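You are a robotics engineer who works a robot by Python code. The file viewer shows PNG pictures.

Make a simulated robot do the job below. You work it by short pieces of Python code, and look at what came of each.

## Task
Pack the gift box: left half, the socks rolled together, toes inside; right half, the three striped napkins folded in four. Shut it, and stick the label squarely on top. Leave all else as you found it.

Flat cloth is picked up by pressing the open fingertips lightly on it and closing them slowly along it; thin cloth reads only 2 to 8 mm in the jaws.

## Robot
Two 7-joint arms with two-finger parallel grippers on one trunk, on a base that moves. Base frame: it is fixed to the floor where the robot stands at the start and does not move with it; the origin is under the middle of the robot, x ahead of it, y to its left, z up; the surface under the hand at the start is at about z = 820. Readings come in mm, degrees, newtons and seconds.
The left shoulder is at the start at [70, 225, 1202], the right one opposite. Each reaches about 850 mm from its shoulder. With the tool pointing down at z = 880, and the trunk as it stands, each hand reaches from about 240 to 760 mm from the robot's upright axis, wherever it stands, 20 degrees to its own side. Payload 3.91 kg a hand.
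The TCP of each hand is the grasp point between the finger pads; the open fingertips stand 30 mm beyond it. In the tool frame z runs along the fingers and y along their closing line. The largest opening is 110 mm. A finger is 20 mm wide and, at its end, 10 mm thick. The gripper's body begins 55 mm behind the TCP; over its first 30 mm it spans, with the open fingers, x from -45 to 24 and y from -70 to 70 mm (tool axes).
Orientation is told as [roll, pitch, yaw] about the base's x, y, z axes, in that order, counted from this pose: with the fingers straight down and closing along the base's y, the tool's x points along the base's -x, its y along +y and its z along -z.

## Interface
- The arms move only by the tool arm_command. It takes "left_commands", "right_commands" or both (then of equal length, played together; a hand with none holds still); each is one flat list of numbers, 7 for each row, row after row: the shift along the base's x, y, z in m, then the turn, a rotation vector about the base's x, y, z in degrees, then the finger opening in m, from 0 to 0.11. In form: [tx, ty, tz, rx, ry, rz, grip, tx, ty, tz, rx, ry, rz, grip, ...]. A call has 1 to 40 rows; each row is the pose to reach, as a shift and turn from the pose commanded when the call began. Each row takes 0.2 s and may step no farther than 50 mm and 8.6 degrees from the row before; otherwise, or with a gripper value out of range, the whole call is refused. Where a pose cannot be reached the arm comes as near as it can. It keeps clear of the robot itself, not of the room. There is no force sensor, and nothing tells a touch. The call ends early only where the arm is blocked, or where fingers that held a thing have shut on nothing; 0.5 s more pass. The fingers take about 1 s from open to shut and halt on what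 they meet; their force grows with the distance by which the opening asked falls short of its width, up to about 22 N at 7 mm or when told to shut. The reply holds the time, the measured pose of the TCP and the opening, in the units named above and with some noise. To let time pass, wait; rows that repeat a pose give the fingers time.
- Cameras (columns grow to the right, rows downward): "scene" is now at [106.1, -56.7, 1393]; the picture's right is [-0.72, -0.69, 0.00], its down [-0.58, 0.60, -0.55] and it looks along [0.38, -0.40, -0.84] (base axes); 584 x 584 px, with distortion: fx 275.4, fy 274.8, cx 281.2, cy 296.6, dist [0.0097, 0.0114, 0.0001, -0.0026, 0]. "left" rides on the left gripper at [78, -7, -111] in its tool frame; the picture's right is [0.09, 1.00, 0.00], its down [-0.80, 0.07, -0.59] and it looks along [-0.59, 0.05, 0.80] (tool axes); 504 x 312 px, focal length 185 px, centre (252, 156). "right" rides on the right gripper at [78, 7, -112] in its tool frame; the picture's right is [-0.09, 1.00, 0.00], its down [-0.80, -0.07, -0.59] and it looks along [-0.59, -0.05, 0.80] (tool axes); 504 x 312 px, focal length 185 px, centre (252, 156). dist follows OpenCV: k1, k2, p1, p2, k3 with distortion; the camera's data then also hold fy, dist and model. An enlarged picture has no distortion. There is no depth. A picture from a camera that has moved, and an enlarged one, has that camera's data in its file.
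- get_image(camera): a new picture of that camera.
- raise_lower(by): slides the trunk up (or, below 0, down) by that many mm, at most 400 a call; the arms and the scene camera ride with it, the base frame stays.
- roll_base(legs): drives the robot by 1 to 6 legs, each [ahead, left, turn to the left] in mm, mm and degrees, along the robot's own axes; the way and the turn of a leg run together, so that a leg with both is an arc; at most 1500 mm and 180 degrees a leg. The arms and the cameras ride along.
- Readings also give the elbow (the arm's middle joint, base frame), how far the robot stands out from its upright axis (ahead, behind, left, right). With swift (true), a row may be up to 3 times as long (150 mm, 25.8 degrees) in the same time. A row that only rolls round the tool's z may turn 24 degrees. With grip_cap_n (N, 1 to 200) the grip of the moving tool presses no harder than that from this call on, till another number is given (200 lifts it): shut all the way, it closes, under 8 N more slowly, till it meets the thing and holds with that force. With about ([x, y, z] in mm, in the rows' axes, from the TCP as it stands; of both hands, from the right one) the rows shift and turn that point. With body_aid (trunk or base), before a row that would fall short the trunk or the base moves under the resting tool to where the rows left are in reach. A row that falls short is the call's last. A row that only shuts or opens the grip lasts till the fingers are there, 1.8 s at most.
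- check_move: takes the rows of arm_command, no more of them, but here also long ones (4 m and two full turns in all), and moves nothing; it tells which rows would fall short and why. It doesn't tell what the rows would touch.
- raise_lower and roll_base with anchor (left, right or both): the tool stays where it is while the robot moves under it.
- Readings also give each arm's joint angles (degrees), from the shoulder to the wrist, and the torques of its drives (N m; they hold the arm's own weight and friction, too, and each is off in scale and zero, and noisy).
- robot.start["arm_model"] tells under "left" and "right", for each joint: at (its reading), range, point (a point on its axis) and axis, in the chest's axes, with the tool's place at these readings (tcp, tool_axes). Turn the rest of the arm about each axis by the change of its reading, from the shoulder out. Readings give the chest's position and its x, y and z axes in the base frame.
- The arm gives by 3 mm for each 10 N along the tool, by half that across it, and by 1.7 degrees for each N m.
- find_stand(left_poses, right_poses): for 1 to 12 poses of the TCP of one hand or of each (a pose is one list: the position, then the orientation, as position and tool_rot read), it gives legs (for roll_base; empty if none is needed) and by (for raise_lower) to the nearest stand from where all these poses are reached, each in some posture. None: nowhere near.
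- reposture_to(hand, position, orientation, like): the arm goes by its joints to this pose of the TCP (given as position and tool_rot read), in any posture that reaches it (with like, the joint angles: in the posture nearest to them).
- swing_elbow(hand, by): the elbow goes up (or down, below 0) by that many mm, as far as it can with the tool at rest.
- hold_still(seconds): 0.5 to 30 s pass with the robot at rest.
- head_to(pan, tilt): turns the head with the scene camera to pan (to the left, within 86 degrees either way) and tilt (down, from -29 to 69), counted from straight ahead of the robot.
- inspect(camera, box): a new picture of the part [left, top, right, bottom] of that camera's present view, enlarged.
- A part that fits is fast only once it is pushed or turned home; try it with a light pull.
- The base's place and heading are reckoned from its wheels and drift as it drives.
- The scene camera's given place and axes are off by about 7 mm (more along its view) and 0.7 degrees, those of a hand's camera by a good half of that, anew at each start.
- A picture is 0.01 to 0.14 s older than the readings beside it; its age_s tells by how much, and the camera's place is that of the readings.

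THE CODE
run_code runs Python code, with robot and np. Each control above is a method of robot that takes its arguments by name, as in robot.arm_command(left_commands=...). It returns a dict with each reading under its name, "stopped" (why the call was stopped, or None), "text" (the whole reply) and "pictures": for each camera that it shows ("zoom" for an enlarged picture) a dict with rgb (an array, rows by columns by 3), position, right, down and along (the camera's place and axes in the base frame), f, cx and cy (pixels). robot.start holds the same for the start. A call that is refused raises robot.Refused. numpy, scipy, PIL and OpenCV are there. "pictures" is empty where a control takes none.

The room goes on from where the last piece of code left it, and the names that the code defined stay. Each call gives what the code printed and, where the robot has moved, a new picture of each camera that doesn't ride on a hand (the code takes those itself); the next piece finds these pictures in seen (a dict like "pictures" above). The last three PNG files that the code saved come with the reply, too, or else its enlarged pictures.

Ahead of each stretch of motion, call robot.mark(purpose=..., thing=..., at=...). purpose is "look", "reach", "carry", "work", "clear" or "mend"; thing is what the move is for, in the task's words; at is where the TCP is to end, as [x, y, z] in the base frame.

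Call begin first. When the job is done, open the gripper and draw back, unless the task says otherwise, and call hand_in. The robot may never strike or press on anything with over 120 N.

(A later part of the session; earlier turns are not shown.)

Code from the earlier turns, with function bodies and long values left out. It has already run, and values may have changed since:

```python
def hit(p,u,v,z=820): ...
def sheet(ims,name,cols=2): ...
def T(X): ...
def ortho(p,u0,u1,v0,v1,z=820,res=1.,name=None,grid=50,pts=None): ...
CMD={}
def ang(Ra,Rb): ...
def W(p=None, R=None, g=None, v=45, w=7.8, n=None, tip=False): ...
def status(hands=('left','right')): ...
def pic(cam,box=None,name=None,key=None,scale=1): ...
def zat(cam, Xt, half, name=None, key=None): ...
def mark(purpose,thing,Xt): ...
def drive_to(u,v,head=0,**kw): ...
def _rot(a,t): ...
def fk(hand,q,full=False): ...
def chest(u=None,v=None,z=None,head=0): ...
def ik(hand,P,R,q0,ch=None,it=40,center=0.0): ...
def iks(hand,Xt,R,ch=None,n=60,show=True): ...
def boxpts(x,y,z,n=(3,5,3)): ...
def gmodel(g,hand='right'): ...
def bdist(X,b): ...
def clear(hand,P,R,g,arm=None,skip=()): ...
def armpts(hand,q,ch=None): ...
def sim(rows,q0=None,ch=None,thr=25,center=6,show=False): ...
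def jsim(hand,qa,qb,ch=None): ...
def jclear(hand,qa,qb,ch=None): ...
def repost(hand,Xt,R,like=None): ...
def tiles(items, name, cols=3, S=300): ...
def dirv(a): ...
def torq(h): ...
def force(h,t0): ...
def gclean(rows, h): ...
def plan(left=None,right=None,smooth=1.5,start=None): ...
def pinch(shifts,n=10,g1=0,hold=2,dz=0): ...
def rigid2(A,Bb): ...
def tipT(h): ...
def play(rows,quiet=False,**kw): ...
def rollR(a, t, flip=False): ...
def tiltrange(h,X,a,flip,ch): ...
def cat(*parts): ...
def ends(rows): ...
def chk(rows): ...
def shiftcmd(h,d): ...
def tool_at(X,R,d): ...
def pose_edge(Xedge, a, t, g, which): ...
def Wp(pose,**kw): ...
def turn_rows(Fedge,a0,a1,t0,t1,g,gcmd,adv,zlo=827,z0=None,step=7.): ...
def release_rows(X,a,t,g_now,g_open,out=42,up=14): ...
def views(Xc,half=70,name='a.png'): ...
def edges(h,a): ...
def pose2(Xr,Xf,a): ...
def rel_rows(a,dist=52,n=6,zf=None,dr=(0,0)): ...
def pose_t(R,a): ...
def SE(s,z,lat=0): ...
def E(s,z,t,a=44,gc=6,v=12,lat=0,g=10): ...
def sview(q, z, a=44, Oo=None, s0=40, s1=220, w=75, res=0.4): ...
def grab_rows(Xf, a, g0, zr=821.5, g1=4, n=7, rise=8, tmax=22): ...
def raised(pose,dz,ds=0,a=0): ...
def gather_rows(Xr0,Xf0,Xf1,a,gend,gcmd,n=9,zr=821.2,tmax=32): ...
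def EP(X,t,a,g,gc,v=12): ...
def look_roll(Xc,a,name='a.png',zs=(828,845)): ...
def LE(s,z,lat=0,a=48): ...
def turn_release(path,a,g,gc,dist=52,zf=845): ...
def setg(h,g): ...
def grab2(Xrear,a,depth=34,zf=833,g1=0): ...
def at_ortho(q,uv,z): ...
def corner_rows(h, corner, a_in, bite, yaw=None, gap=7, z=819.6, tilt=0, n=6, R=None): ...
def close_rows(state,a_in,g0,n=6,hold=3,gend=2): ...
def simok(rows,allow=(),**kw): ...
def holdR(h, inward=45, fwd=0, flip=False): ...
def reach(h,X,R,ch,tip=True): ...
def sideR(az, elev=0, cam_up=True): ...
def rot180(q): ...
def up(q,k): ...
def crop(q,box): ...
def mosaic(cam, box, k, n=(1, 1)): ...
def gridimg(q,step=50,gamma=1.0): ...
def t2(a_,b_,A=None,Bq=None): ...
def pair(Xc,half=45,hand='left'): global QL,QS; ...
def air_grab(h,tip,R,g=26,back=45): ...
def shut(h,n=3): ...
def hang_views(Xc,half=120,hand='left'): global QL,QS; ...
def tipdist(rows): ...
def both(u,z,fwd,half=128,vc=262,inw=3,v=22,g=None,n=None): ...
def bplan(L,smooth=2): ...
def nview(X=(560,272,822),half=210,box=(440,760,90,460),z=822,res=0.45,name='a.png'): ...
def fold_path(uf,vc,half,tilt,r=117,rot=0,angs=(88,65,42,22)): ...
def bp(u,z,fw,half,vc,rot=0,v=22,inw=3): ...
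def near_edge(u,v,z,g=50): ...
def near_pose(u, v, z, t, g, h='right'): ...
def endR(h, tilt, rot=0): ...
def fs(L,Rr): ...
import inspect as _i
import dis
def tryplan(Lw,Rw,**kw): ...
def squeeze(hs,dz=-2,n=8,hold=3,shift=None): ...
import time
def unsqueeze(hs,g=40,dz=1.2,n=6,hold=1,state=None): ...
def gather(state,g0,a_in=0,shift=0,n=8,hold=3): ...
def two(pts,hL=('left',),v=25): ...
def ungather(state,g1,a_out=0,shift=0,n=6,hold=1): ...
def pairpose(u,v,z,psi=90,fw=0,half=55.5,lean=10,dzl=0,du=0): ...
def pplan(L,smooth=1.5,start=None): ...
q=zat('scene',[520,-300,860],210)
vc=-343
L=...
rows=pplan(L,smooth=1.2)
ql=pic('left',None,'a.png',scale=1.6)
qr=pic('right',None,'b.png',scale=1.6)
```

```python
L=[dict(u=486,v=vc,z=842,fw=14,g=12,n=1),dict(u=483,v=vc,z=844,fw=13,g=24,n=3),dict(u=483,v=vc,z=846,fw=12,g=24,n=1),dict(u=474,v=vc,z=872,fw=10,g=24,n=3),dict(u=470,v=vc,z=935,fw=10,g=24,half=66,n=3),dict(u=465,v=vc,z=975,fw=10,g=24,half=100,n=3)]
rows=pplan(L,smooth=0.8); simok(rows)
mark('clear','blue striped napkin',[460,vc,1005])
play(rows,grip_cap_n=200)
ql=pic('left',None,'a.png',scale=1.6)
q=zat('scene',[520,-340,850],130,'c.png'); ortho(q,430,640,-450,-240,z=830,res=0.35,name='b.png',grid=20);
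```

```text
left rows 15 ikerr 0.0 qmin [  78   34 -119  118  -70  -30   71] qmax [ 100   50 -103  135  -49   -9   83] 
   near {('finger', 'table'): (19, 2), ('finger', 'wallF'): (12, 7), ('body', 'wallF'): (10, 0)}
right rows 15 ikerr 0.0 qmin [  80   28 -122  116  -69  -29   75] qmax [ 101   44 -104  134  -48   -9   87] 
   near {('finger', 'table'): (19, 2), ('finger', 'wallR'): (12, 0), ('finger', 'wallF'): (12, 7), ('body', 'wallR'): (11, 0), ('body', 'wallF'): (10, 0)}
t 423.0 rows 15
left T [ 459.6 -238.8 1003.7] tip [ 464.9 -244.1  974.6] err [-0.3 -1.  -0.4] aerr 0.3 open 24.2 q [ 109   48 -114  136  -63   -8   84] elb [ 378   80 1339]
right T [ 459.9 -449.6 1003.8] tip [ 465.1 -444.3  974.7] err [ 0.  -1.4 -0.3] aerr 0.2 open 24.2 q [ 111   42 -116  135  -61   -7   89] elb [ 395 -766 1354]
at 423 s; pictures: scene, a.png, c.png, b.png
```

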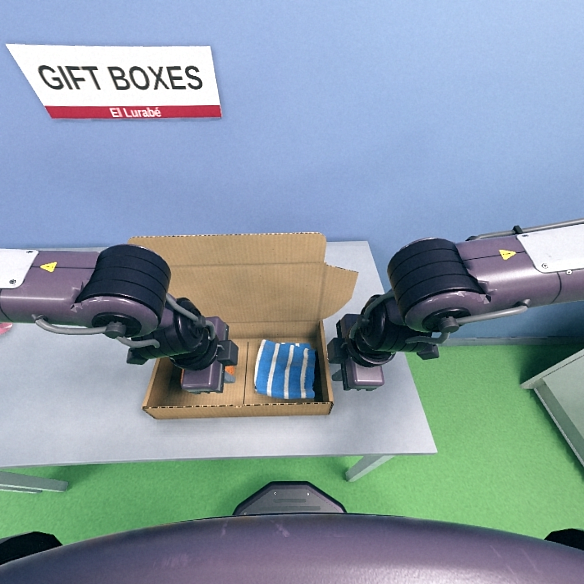

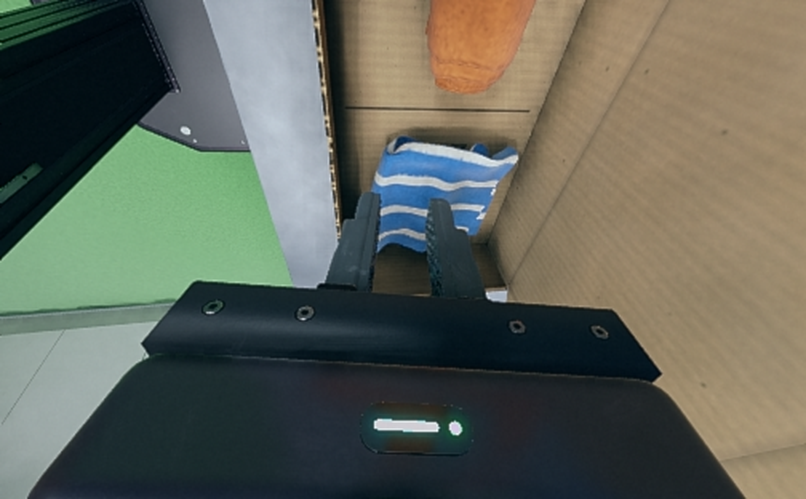

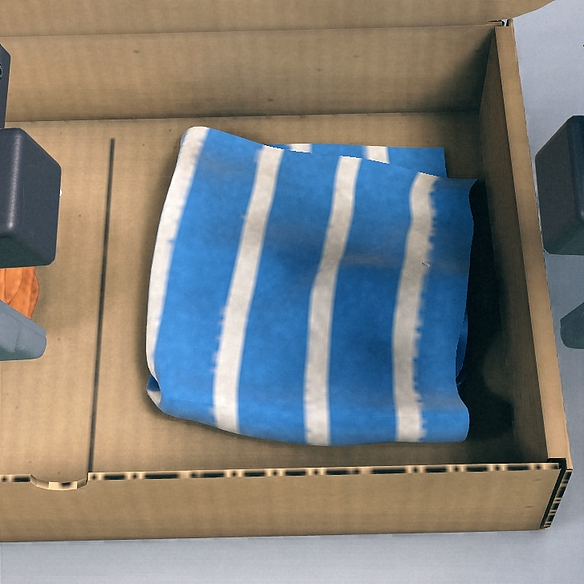

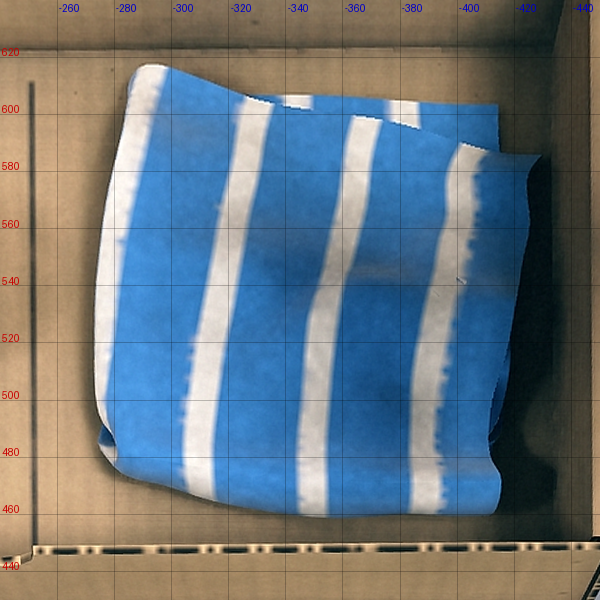

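```python
QL=pic('left',[222,70,338,170],'a.png'); QR=pic('right',None,'b.png',scale=2); QS=zat('scene',[520,-340,850],130,'c.png')
```

```text
at 423 s; pictures: a.png, b.png, c.png
```

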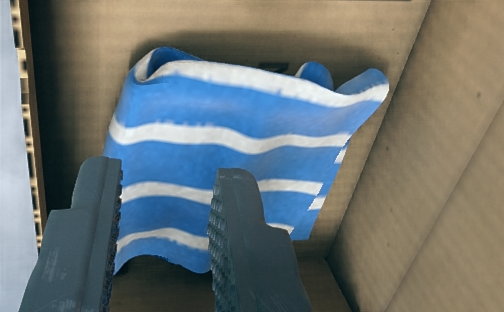

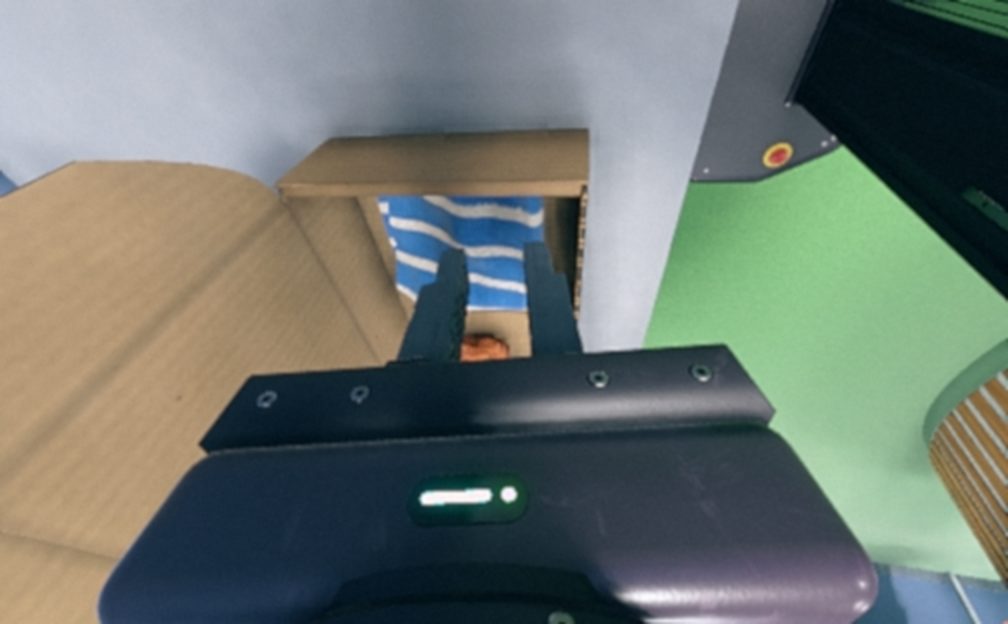

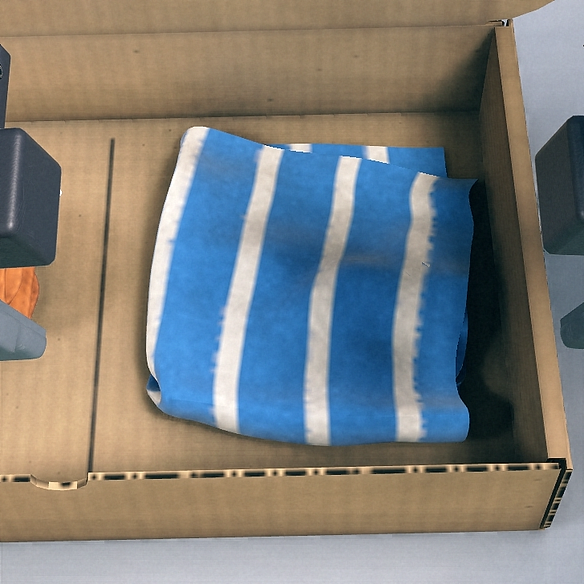

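```python
for a,b in [((388,92),(208,129)),((352,136),(264,148)),((309,239),(444,147)),((113,128),(226,420)),((322,187),(350,156)),((160,48),(150,390))]:
    print(t2(a,b))
print(T(hit(QL,313,64,828)),T(hit(QL,313,64,838)))
```

```text
(array([ 617.2, -298. ,  830.9]), [1.6, 1.6])
(array([ 605.6, -325.9,  831.2]), [1.4, 1.4])
(array([ 607.2, -415.1,  825.1]), [0.6, 0.6])
(array([ 466.3, -310.6,  842.6]), [0.2, 0.2])
(array([ 602.8, -368.3,  825.4]), [0.6, 0.6])
(array([ 488.7, -276. ,  824.7]), [2.2, 2.2])
[ 571.88 -283.5   828.  ] [ 566.86 -278.3   838.  ]
at 423 s; pictures: none, as the robot has not moved
```

```python
pic('left',[278,78,330,110],'a.png'); pic('left',[238,76,290,108],'b.png'); zat('scene',[580,-300,828],50,'c.png');
```

```text
at 423 s; pictures: a.png, b.png, c.png
```

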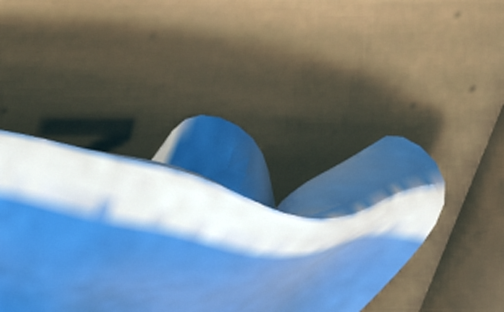

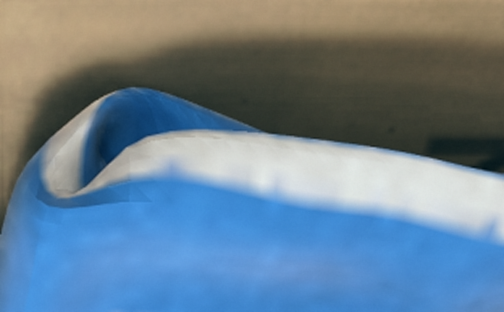

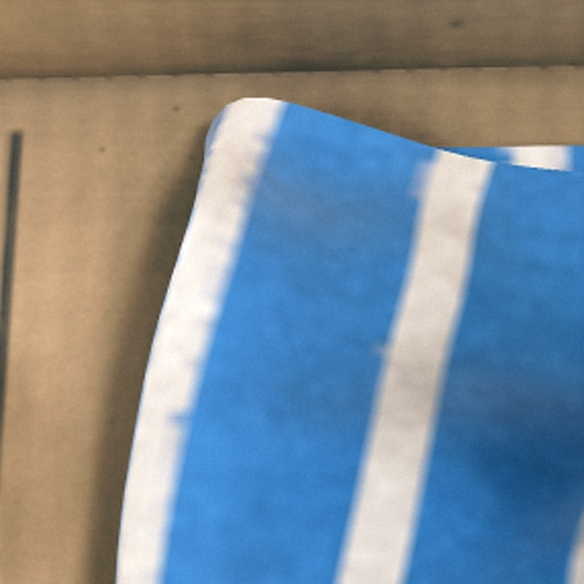

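```python
mark('reach','pink striped napkin',[470,380,1005])
drive_to(105,270,0)
status()
q=zat('scene',[640,540,830],230,'a.png')
ortho(q,420,880,380,720,z=825,res=0.6,name='b.png',grid=20);
```

```text
base [103.2 268.    0. ] 0.0 None [400.0, 260.0, 510.0, 490.0]
left T [ 463.3  386.3 1004. ] tip [468.5 381.1 974.9] err [0. 0. 0.] aerr 0.0 open 24.2 q [ 109   48 -114  136  -64   -8   84] elb [ 380  706 1339]
right T [ 464.7  175.6 1003.9] tip [469.9 180.8 974.8] err [0. 0. 0.] aerr 0.0 open 24.2 q [ 111   42 -116  135  -61   -7   89] elb [ 403 -140 1354]
at 427 s; pictures: scene, a.png, b.png
```

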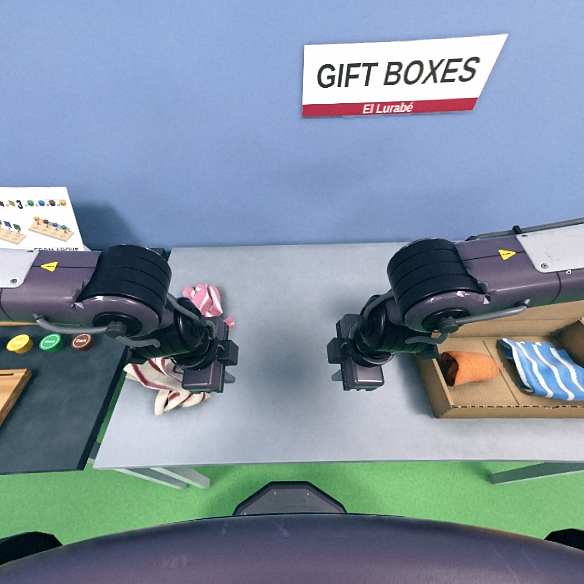

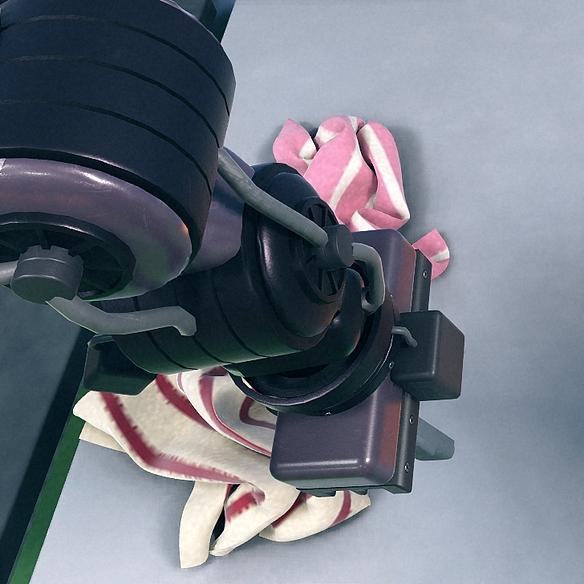

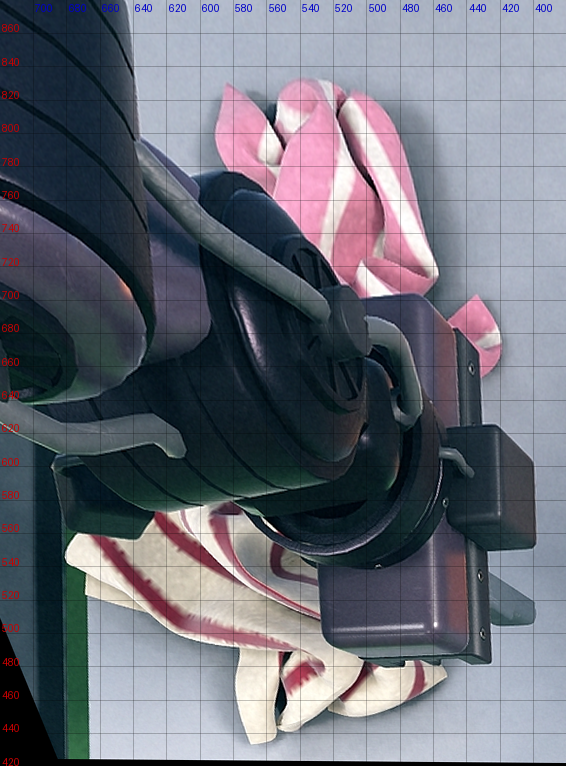

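```python
ql=pic('left',None,'a.png',scale=2)
zat('scene',[480,490,830],80,'b.png');
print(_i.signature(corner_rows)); dis.dis(corner_rows); dis.dis(air_grab)
```

```text
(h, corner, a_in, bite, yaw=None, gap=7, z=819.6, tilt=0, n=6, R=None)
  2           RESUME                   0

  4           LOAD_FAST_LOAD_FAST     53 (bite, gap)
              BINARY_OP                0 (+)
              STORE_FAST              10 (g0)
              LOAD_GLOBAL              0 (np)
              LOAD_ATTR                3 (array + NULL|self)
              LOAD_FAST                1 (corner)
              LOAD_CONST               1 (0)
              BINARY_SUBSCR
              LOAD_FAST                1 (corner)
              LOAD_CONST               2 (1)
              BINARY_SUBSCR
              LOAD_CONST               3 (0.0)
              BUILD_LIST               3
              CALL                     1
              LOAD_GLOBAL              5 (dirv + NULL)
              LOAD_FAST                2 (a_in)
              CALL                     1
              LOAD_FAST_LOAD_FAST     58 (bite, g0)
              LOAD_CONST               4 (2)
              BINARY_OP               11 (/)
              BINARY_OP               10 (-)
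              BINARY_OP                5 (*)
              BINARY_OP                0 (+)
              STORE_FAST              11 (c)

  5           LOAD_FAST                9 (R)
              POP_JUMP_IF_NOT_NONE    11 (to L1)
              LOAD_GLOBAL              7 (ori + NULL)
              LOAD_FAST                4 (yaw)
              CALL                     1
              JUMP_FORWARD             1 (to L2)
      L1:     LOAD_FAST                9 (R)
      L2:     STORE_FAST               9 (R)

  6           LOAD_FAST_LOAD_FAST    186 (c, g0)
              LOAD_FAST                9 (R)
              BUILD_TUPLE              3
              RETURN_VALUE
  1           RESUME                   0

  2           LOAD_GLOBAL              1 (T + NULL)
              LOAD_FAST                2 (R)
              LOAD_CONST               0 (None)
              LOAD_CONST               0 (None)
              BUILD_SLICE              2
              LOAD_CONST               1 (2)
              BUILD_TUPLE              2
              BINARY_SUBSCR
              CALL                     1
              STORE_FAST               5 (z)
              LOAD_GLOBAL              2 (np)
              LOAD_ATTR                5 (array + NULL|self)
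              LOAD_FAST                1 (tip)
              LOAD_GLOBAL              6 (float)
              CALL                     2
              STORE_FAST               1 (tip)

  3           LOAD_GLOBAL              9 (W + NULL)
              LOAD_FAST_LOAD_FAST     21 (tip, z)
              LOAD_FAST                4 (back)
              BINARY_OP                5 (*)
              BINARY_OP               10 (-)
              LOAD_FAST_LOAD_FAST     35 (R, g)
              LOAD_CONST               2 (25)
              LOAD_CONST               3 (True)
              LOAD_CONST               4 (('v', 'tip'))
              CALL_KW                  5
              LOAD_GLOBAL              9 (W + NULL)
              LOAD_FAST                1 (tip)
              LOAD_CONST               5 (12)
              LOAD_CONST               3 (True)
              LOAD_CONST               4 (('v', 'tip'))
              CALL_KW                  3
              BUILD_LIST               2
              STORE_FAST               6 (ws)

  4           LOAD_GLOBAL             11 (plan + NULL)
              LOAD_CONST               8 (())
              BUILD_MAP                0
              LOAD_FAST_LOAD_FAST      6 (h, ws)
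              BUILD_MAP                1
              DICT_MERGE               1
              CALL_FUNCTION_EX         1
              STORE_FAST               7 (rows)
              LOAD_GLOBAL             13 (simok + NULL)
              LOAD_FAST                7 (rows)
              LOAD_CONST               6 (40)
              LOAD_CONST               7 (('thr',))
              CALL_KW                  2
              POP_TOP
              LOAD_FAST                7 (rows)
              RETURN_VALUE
at 427 s; pictures: a.png, b.png
```

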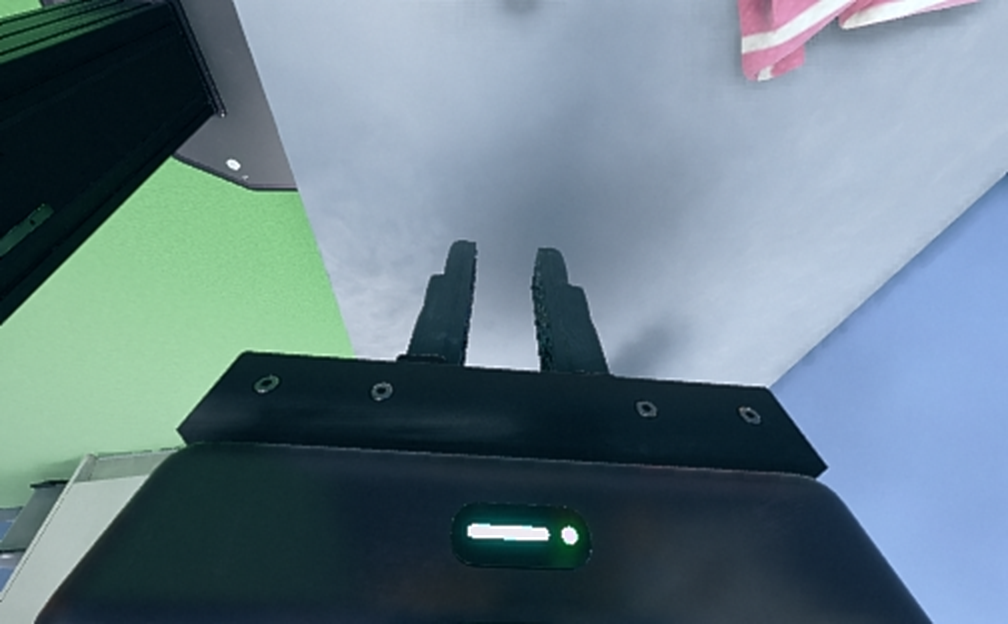

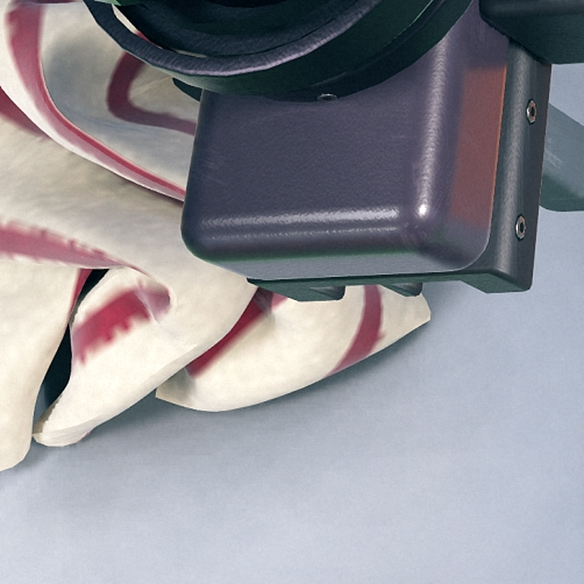

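```python
Lw=[W([478,462,885],holdR('left',0,0),36,tip=True,v=30)]
rows=plan(Lw,None); simok(rows)
mark('reach','cream striped napkin',[478,462,915])
play(rows)
QL=pic('left',[150,0,360,130],'a.png'); ql=pic('left')
ortho(ql,420,580,420,560,z=824,res=0.25,name='b.png',grid=10)
QS=zat('scene',[480,470,830],60,'c.png');
```

```text
left rows 6 ikerr 0.0 qmin [  95   48 -117  120  -68   -9   68] qmax [ 107   49 -113  134  -64   -8   83] 
   near {}
t 428.6 rows 6
left T [478.  463.6 914.3] tip [477.9 463.6 884.3] err [-0.   1.6 -0.7] aerr 0.3 open 36.3 q [ 100   47 -124  121  -64   -7   70] elb [ 389  705 1307]
at 429 s; pictures: scene, a.png, b.png, c.png
```

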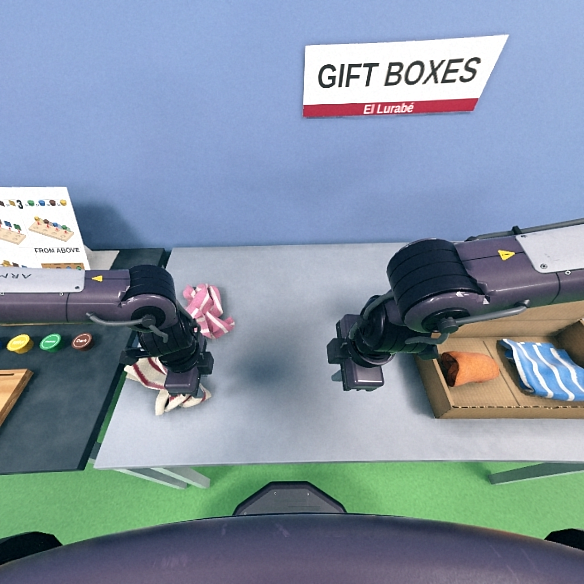

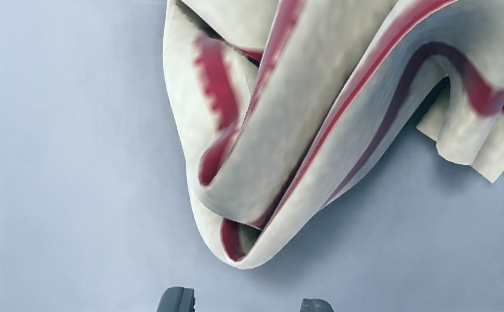

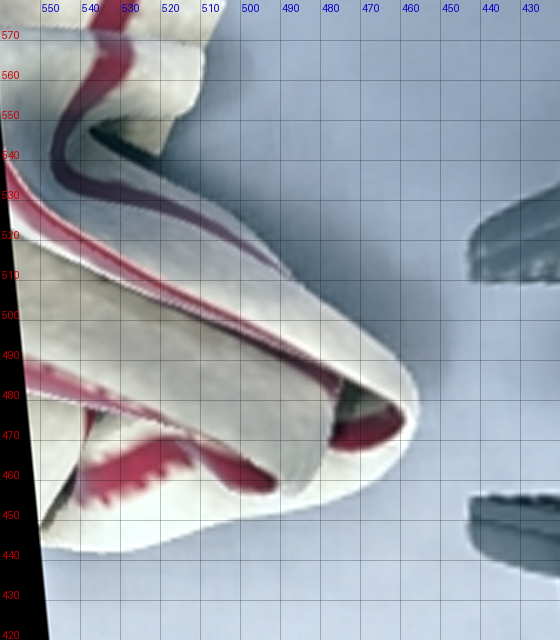

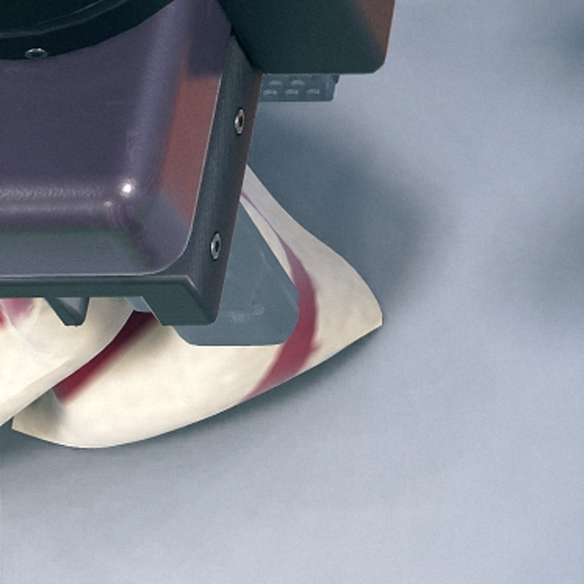

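```python
pic('left',[270,0,400,100],'a.png')
zat('scene',[480,580,830],110,'b.png')
pic('left',None,'c.png',scale=2);
```

```text
at 429 s; pictures: a.png, b.png, c.png
```

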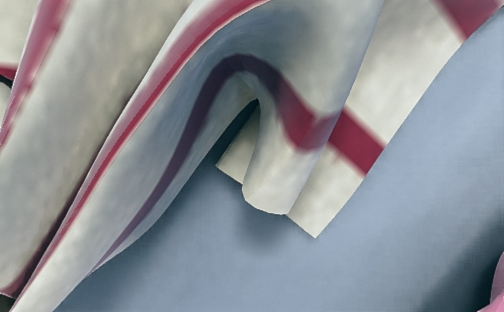

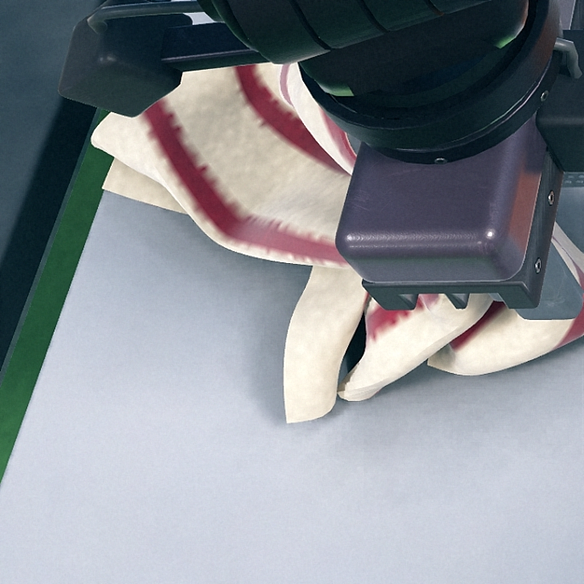

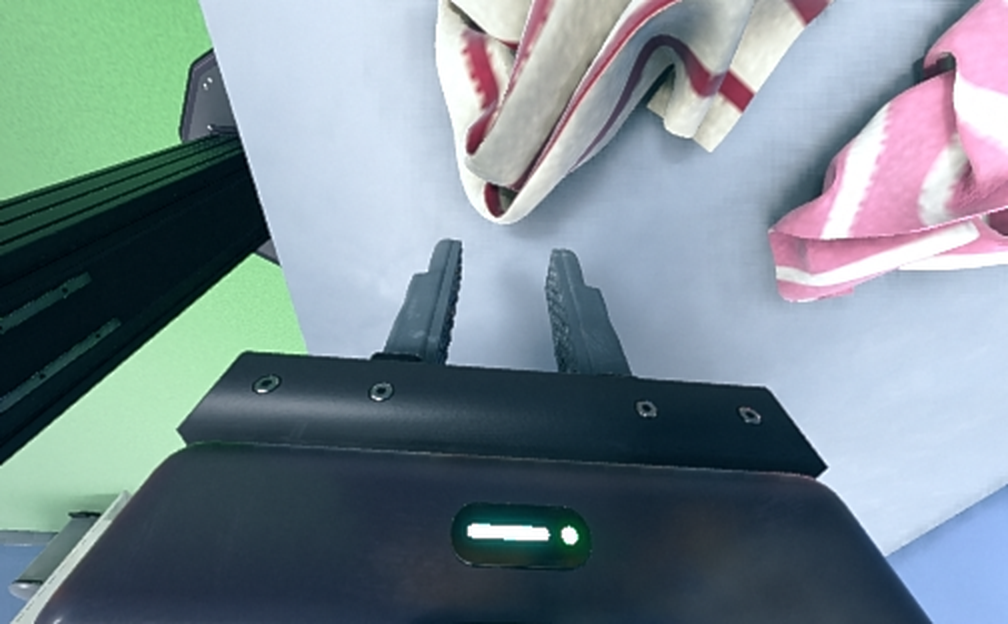

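```python
Lw=[W([445,560,890],holdR('left',0,0),36,tip=True,v=30)]
rows=plan(Lw,None); simok(rows)
mark('reach','cream striped napkin',[445,560,920])
play(rows)
QL=pic('left',[160,0,340,130],'a.png'); ql=pic('left',None,'b.png',scale=2)
QS=zat('scene',[450,560,830],70,'c.png');
```

```text
left rows 5 ikerr 0.0 qmin [  94   50 -121  121  -71  -11   51] qmax [  98   72 -116  125  -66   -8   68] 
   near {}
t 430.1 rows 5
left T [445.3 561.7 919.6] tip [445.3 561.6 889.6] err [ 0.3  1.7 -0.4] aerr 0.3 open 36.3 q [ 103   72 -125  126  -69  -10   51] elb [ 284  775 1290]
at 430 s; pictures: scene, a.png, b.png, c.png
```

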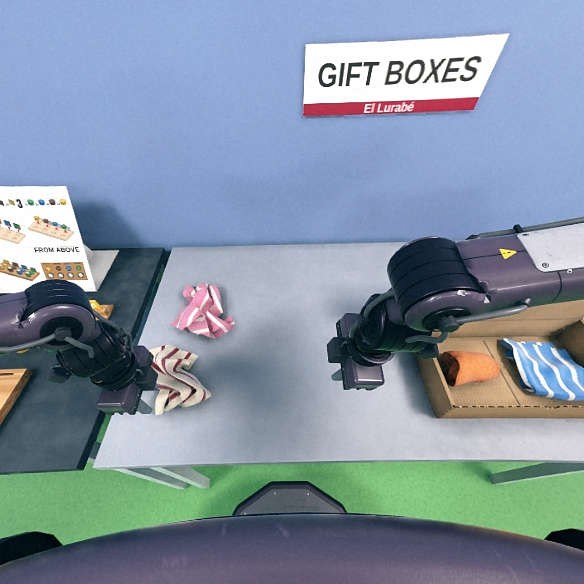

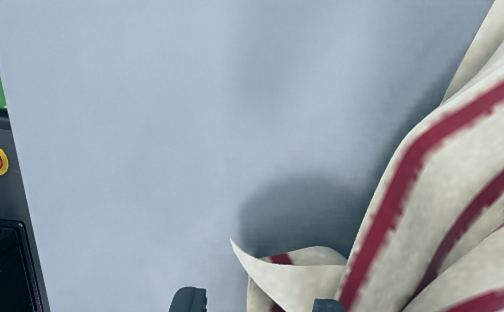

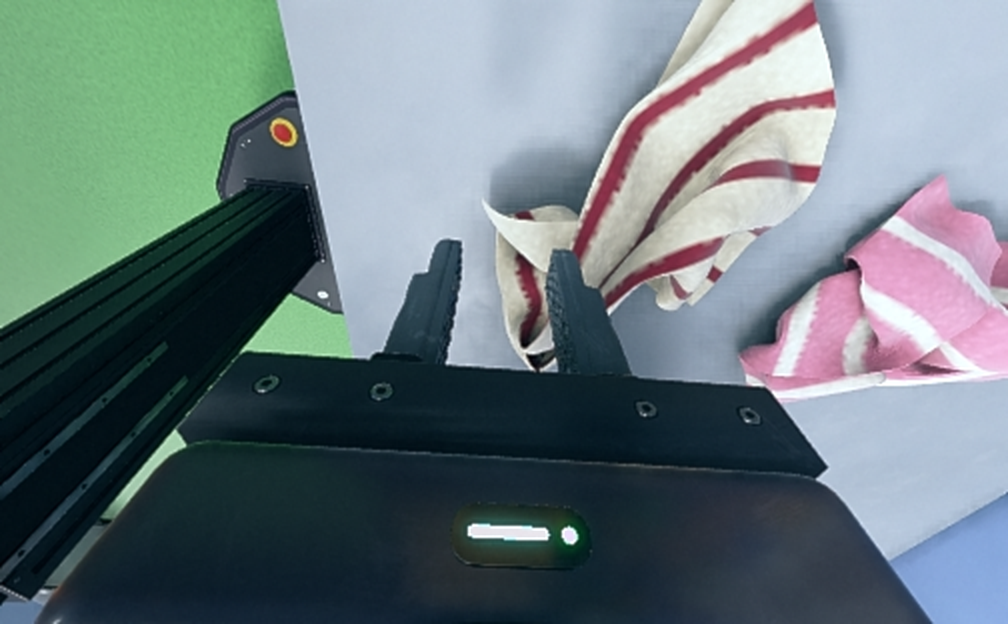

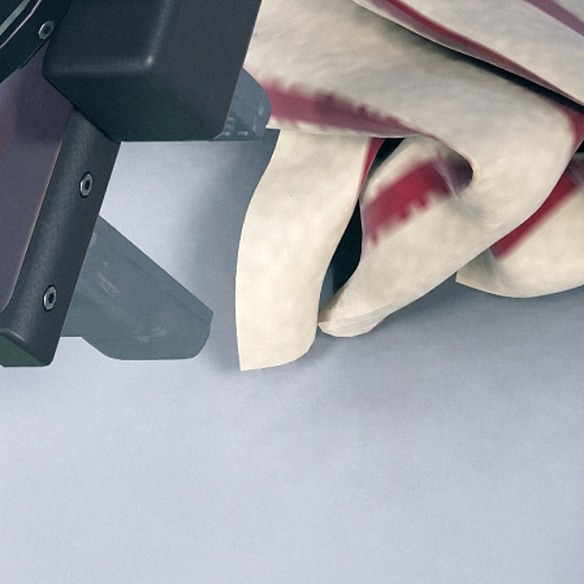

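```python
print('tip',t2((230,238),(241,370)))
# free edge along u: search the matching points
def curve_match(ptsL,ptsS):
    out=[]
    S=np.array(ptsS,float); SS=np.vstack([np.linspace(S[i],S[i+1],20) for i in range(len(S)-1)])
    for a in ptsL:
        best=min(((t2(a,tuple(b))) for b in SS),key=lambda r:r[1][0]+r[1][1])
        out.append(best); print(a,best)
    return out
curve_match([(250,256),(280,264),(315,266),(345,265)],[(241,370),(236,330),(236,270),(245,210),(262,175),(278,135)])
curve_match([(240,262),(255,282),(275,302)],[(241,370),(275,367),(300,358),(314,342),(318,310)])
for z in (821,830): print(z,T(hit(QL,250,262,z)),T(hit(QL,320,247,z)),T(hit(QL,345,260,z)))
```

```text
tip (array([432.8, 567.3, 829.7]), [0.5, 0.5])
(250, 256) (array([442.8, 565.8, 845.7]), [0.0, 0.0])
(280, 264) (array([455.4, 566. , 851.9]), [0.1, 0.1])
(315, 266) (array([470.3, 565.9, 850.4]), [0.0, 0.0])
(345, 265) (array([482.8, 566.4, 846.7]), [0.9, 0.9])
(240, 262) (array([438.7, 554.4, 825.6]), [0.0, 0.0])
(255, 282) (array([445.2, 550. , 835.8]), [1.2, 1.2])
(275, 302) (array([449.2, 546.2, 842.8]), [7.3, 7.3])
821 [443.46 553.04 821.  ] [476.13 563.72 821.  ] [489.38 558.47 821.  ]
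830 [443.31 556.71 830.  ] [474.56 566.93 830.  ] [487.23 561.91 830.  ]
at 430 s; pictures: none, as the robot has not moved
```

```python
Lw=[W([438,560,862],tip=True,v=20),W([438,559.5,826.5],tip=True,v=12)]
rows=plan(Lw,None,smooth=0.8); simok(rows,allow=('table',))
mark('reach','cream striped napkin',[438,560,856])
play(rows)
QL=pic('left',[170,60,340,170],'a.png')
QS=zat('scene',[450,560,830],70,'c.png');
```

```text
left rows 6 ikerr 0.0 qmin [  78   70 -121  119  -69  -19   45] qmax [  98   71 -110  125  -64  -12   51] 
   near {('finger', 'table'): (8, 5)}
t 432.2 rows 6
left T [438.3 559.9 856.6] tip [438.3 559.9 826.6] err [0.3 0.4 0.1] aerr 0.2 open 36.3 q [  88   69 -123  120  -59  -17   47] elb [ 299  768 1265]
at 432 s; pictures: scene, a.png, c.png
```

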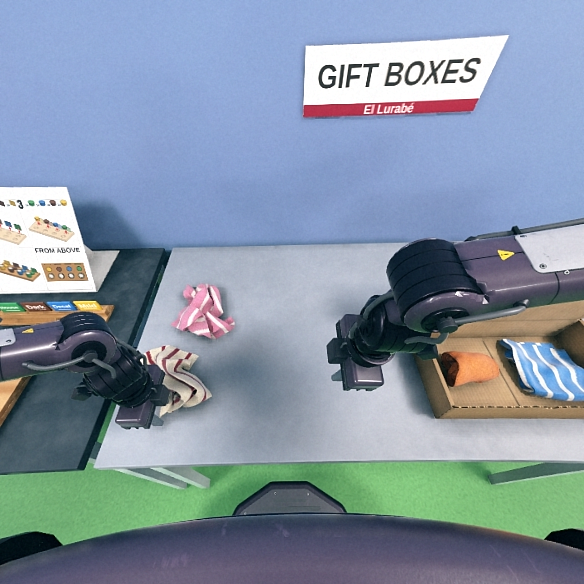

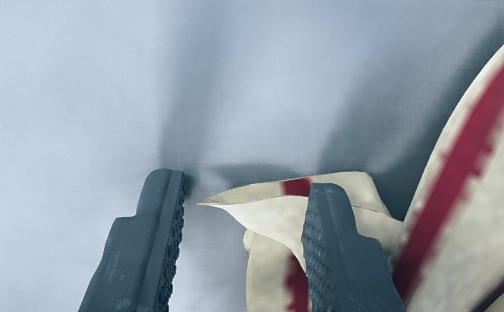

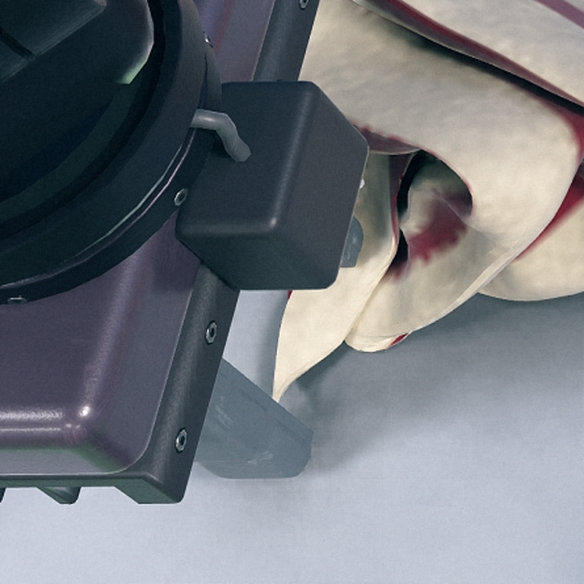

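```python
print('tip',t2((196,204),(275,401)))
P,R,g=CMD['left']
rows={'left':[(P+np.array([0,0,-1.5]),R,36)]}
rows['left']+=close_rows(rows['left'][-1],0,36,n=7,hold=2)
mark('reach','cream striped napkin',[455,560,855])
play(rows,grip_cap_n=22); setg('left',0)
QL=pic('left',[190,70,320,150],'a.png')
QS=zat('scene',[450,560,830],70,'c.png');
```

```text
tip (array([426. , 558.6, 828. ]), [0.7, 0.7])
t 439.3 rows 10
left T [454.4 559.9 856.1] tip [454.3 559.8 826.1] err [-0.6  0.4  1.1] aerr 0.4 open 6.2 q [  88   67 -122  117  -60  -15   46] elb [ 308  763 1264]
at 439 s; pictures: scene, a.png, c.png
```

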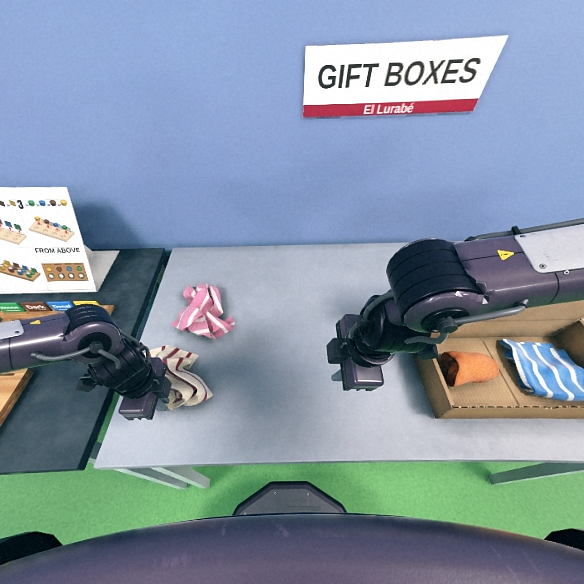

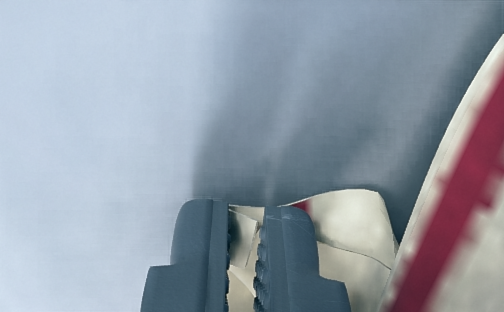

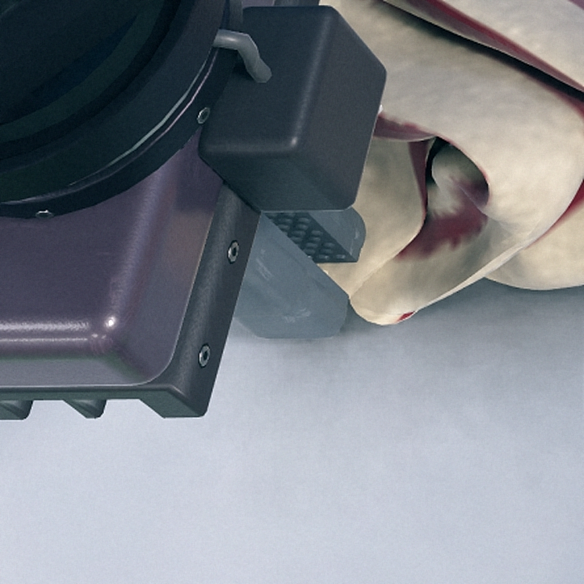

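```python
rows=plan([W([452,556,850],None,0,tip=True,v=12),W([455,540,915],None,0,tip=True,v=25)],None); simok(rows,allow=('table',))
mark('carry','cream striped napkin',[455,540,945])
play(rows)
QL=pic('left',[170,50,340,160],'a.png')
QS=zat('scene',[460,545,880],90,'c.png');
```

```text
left rows 7 ikerr 0.0 qmin [  83   67 -117  117  -77  -16   46] qmax [  93   69 -107  126  -62   -9   56] 
   near {('finger', 'table'): (10, 0)}
t 441.0 rows 7
left T [454.7 540.5 944.9] tip [454.7 540.5 914.9] err [-0.3  0.5 -0.1] aerr 0.3 open 1.6 q [  97   69 -114  127  -75   -8   56] elb [ 298  769 1287]
at 441 s; pictures: scene, a.png, c.png
```

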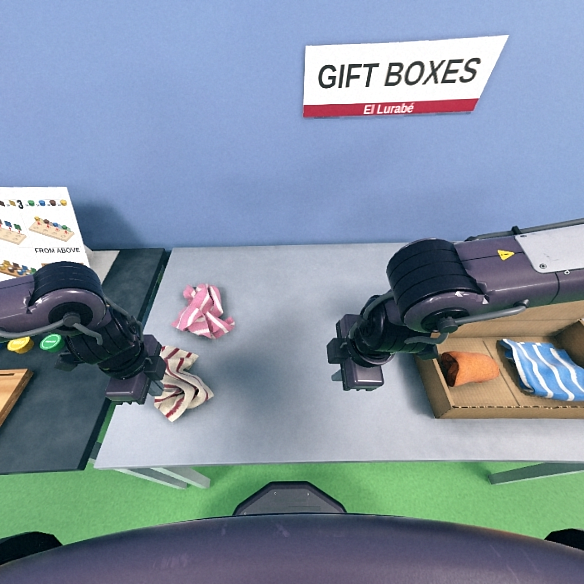

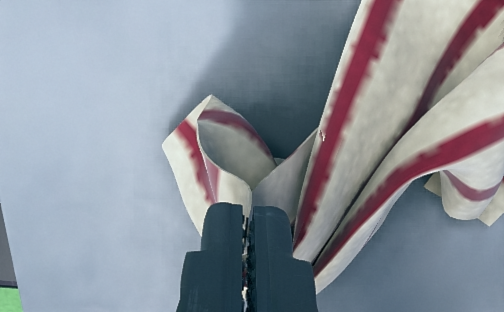

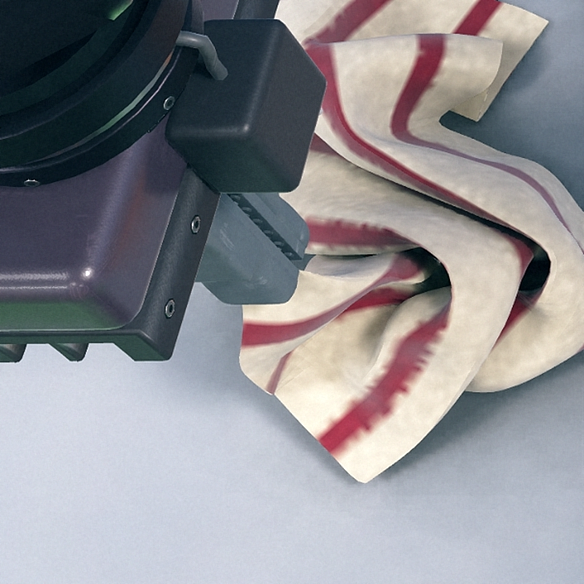

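```python
Lw=[W([490,500,1030],holdR('left',15,0),0,tip=True,v=35),W([540,410,1160],holdR('left',40,0),0,tip=True,v=35),W([560,340,1245],holdR('left',55,0),0,tip=True,v=25)]
Rw=[W([500,170,1000],holdR('right',45,5),30,tip=True,v=30),W([520,170,1020],sideR(75,0,False),34,tip=True,v=30)]
rows=plan(Lw,Rw); simok(rows,thr=40); print(tipdist(rows))
```

```text
left rows 17 ikerr 0.0 qmin [  98   63 -113  111  -77   -6   55] qmax [117  72 -89 127 -49  45  77] 
   near {}
right rows 17 ikerr 0.0 qmin [  49   46 -114  114  -60   -7   49] qmax [108  81 -95 134  18  41  84] 
   near {}
[361, 353, 346, 339, 333, 324, 312, 301, 292, 285, 281, 278, 276, 276, 278, 283, 285]
at 441 s; pictures: scene
```

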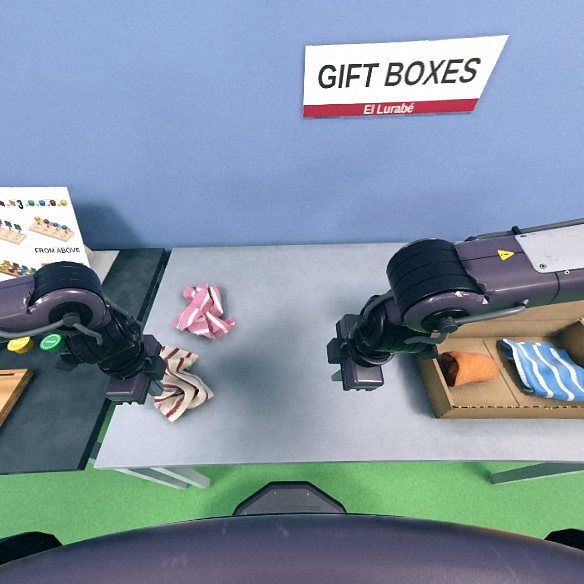

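```python
mark('carry','cream striped napkin',[560,365,1262])
play(rows)
time.sleep(1.0)
QS=zat('scene',[560,340,1040],200,'a.png')
QR=pic('right',None,'b.png',scale=2); QL=pic('left',None,'c.png',scale=2)
```

```text
t 445.5 rows 17
left T [ 560.5  365.2 1261.6] tip [ 560.4  340.6 1244.4] err [ 0.5  0.7 -0.6] aerr 0.2 open 1.6 q [108  64 -85 112 -52  45  76] elb [ 318  755 1327]
right T [ 512.4  141.9 1020.1] tip [ 520.2  170.9 1020. ] err [0.1 0.9 0.1] aerr 0.2 open 34.4 q [  73   75 -123  115   25   39   60] elb [ 264 -241 1241]
at 448 s; pictures: scene, a.png, b.png, c.png
```

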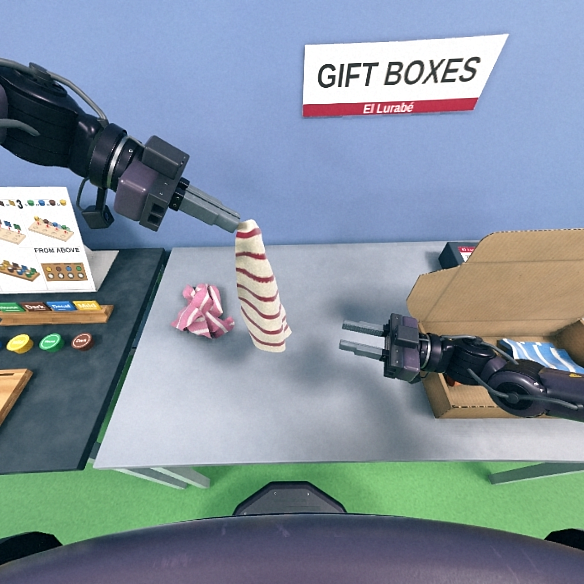

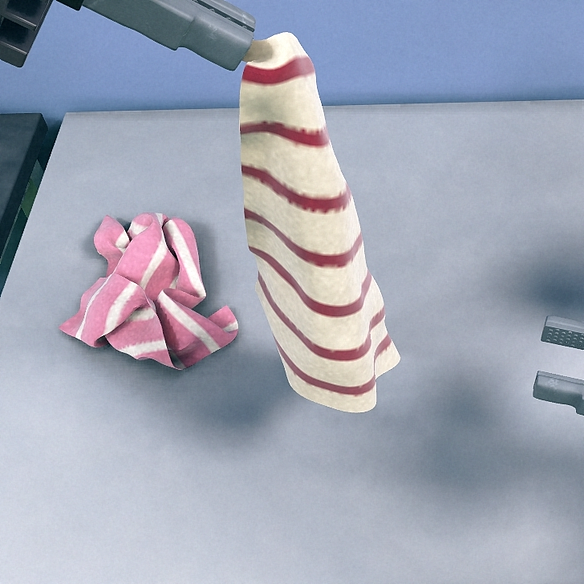

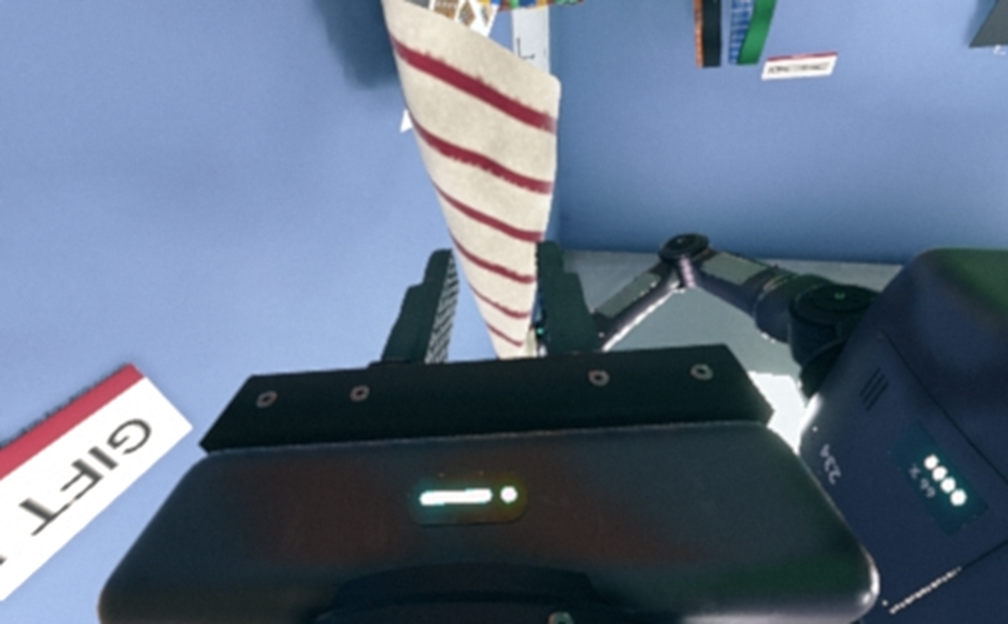

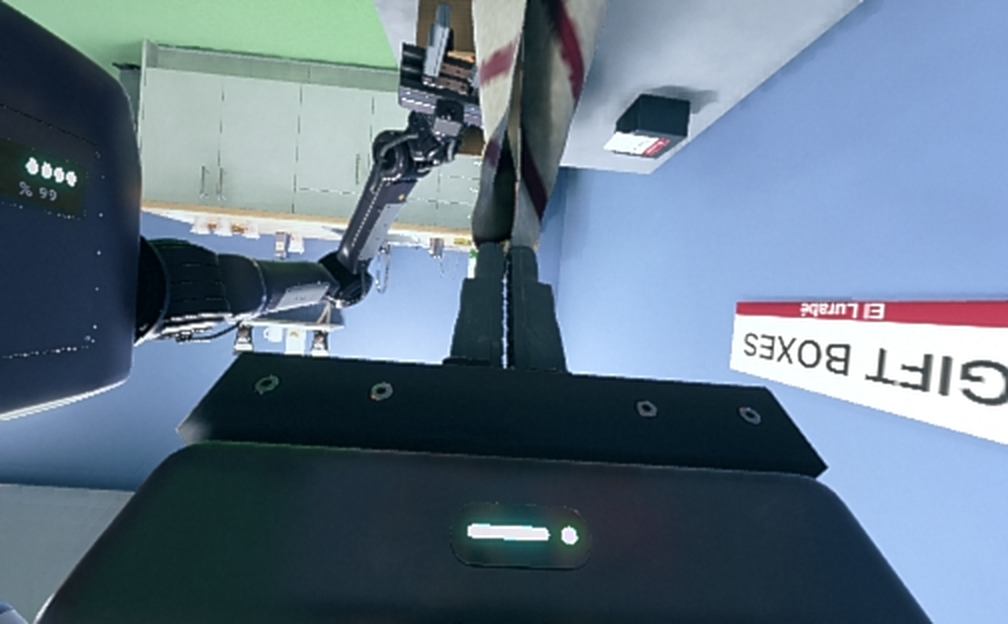

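```python
QS=zat('scene',[560,335,980],110,'a.png')
QR=pic('right',[150,0,330,110],'b.png'); QL=pic('left',[190,0,350,125],'c.png')
for z in (1000,950,900,850): print(z,T(hit(QS,292,292,z)))
```

```text
1000 [ 547.71  331.97 1000.  ]
950 [580.27 337.65 950.  ]
900 [612.84 343.34 900.  ]
850 [645.4  349.02 850.  ]
at 449 s; pictures: a.png, b.png, c.png
```

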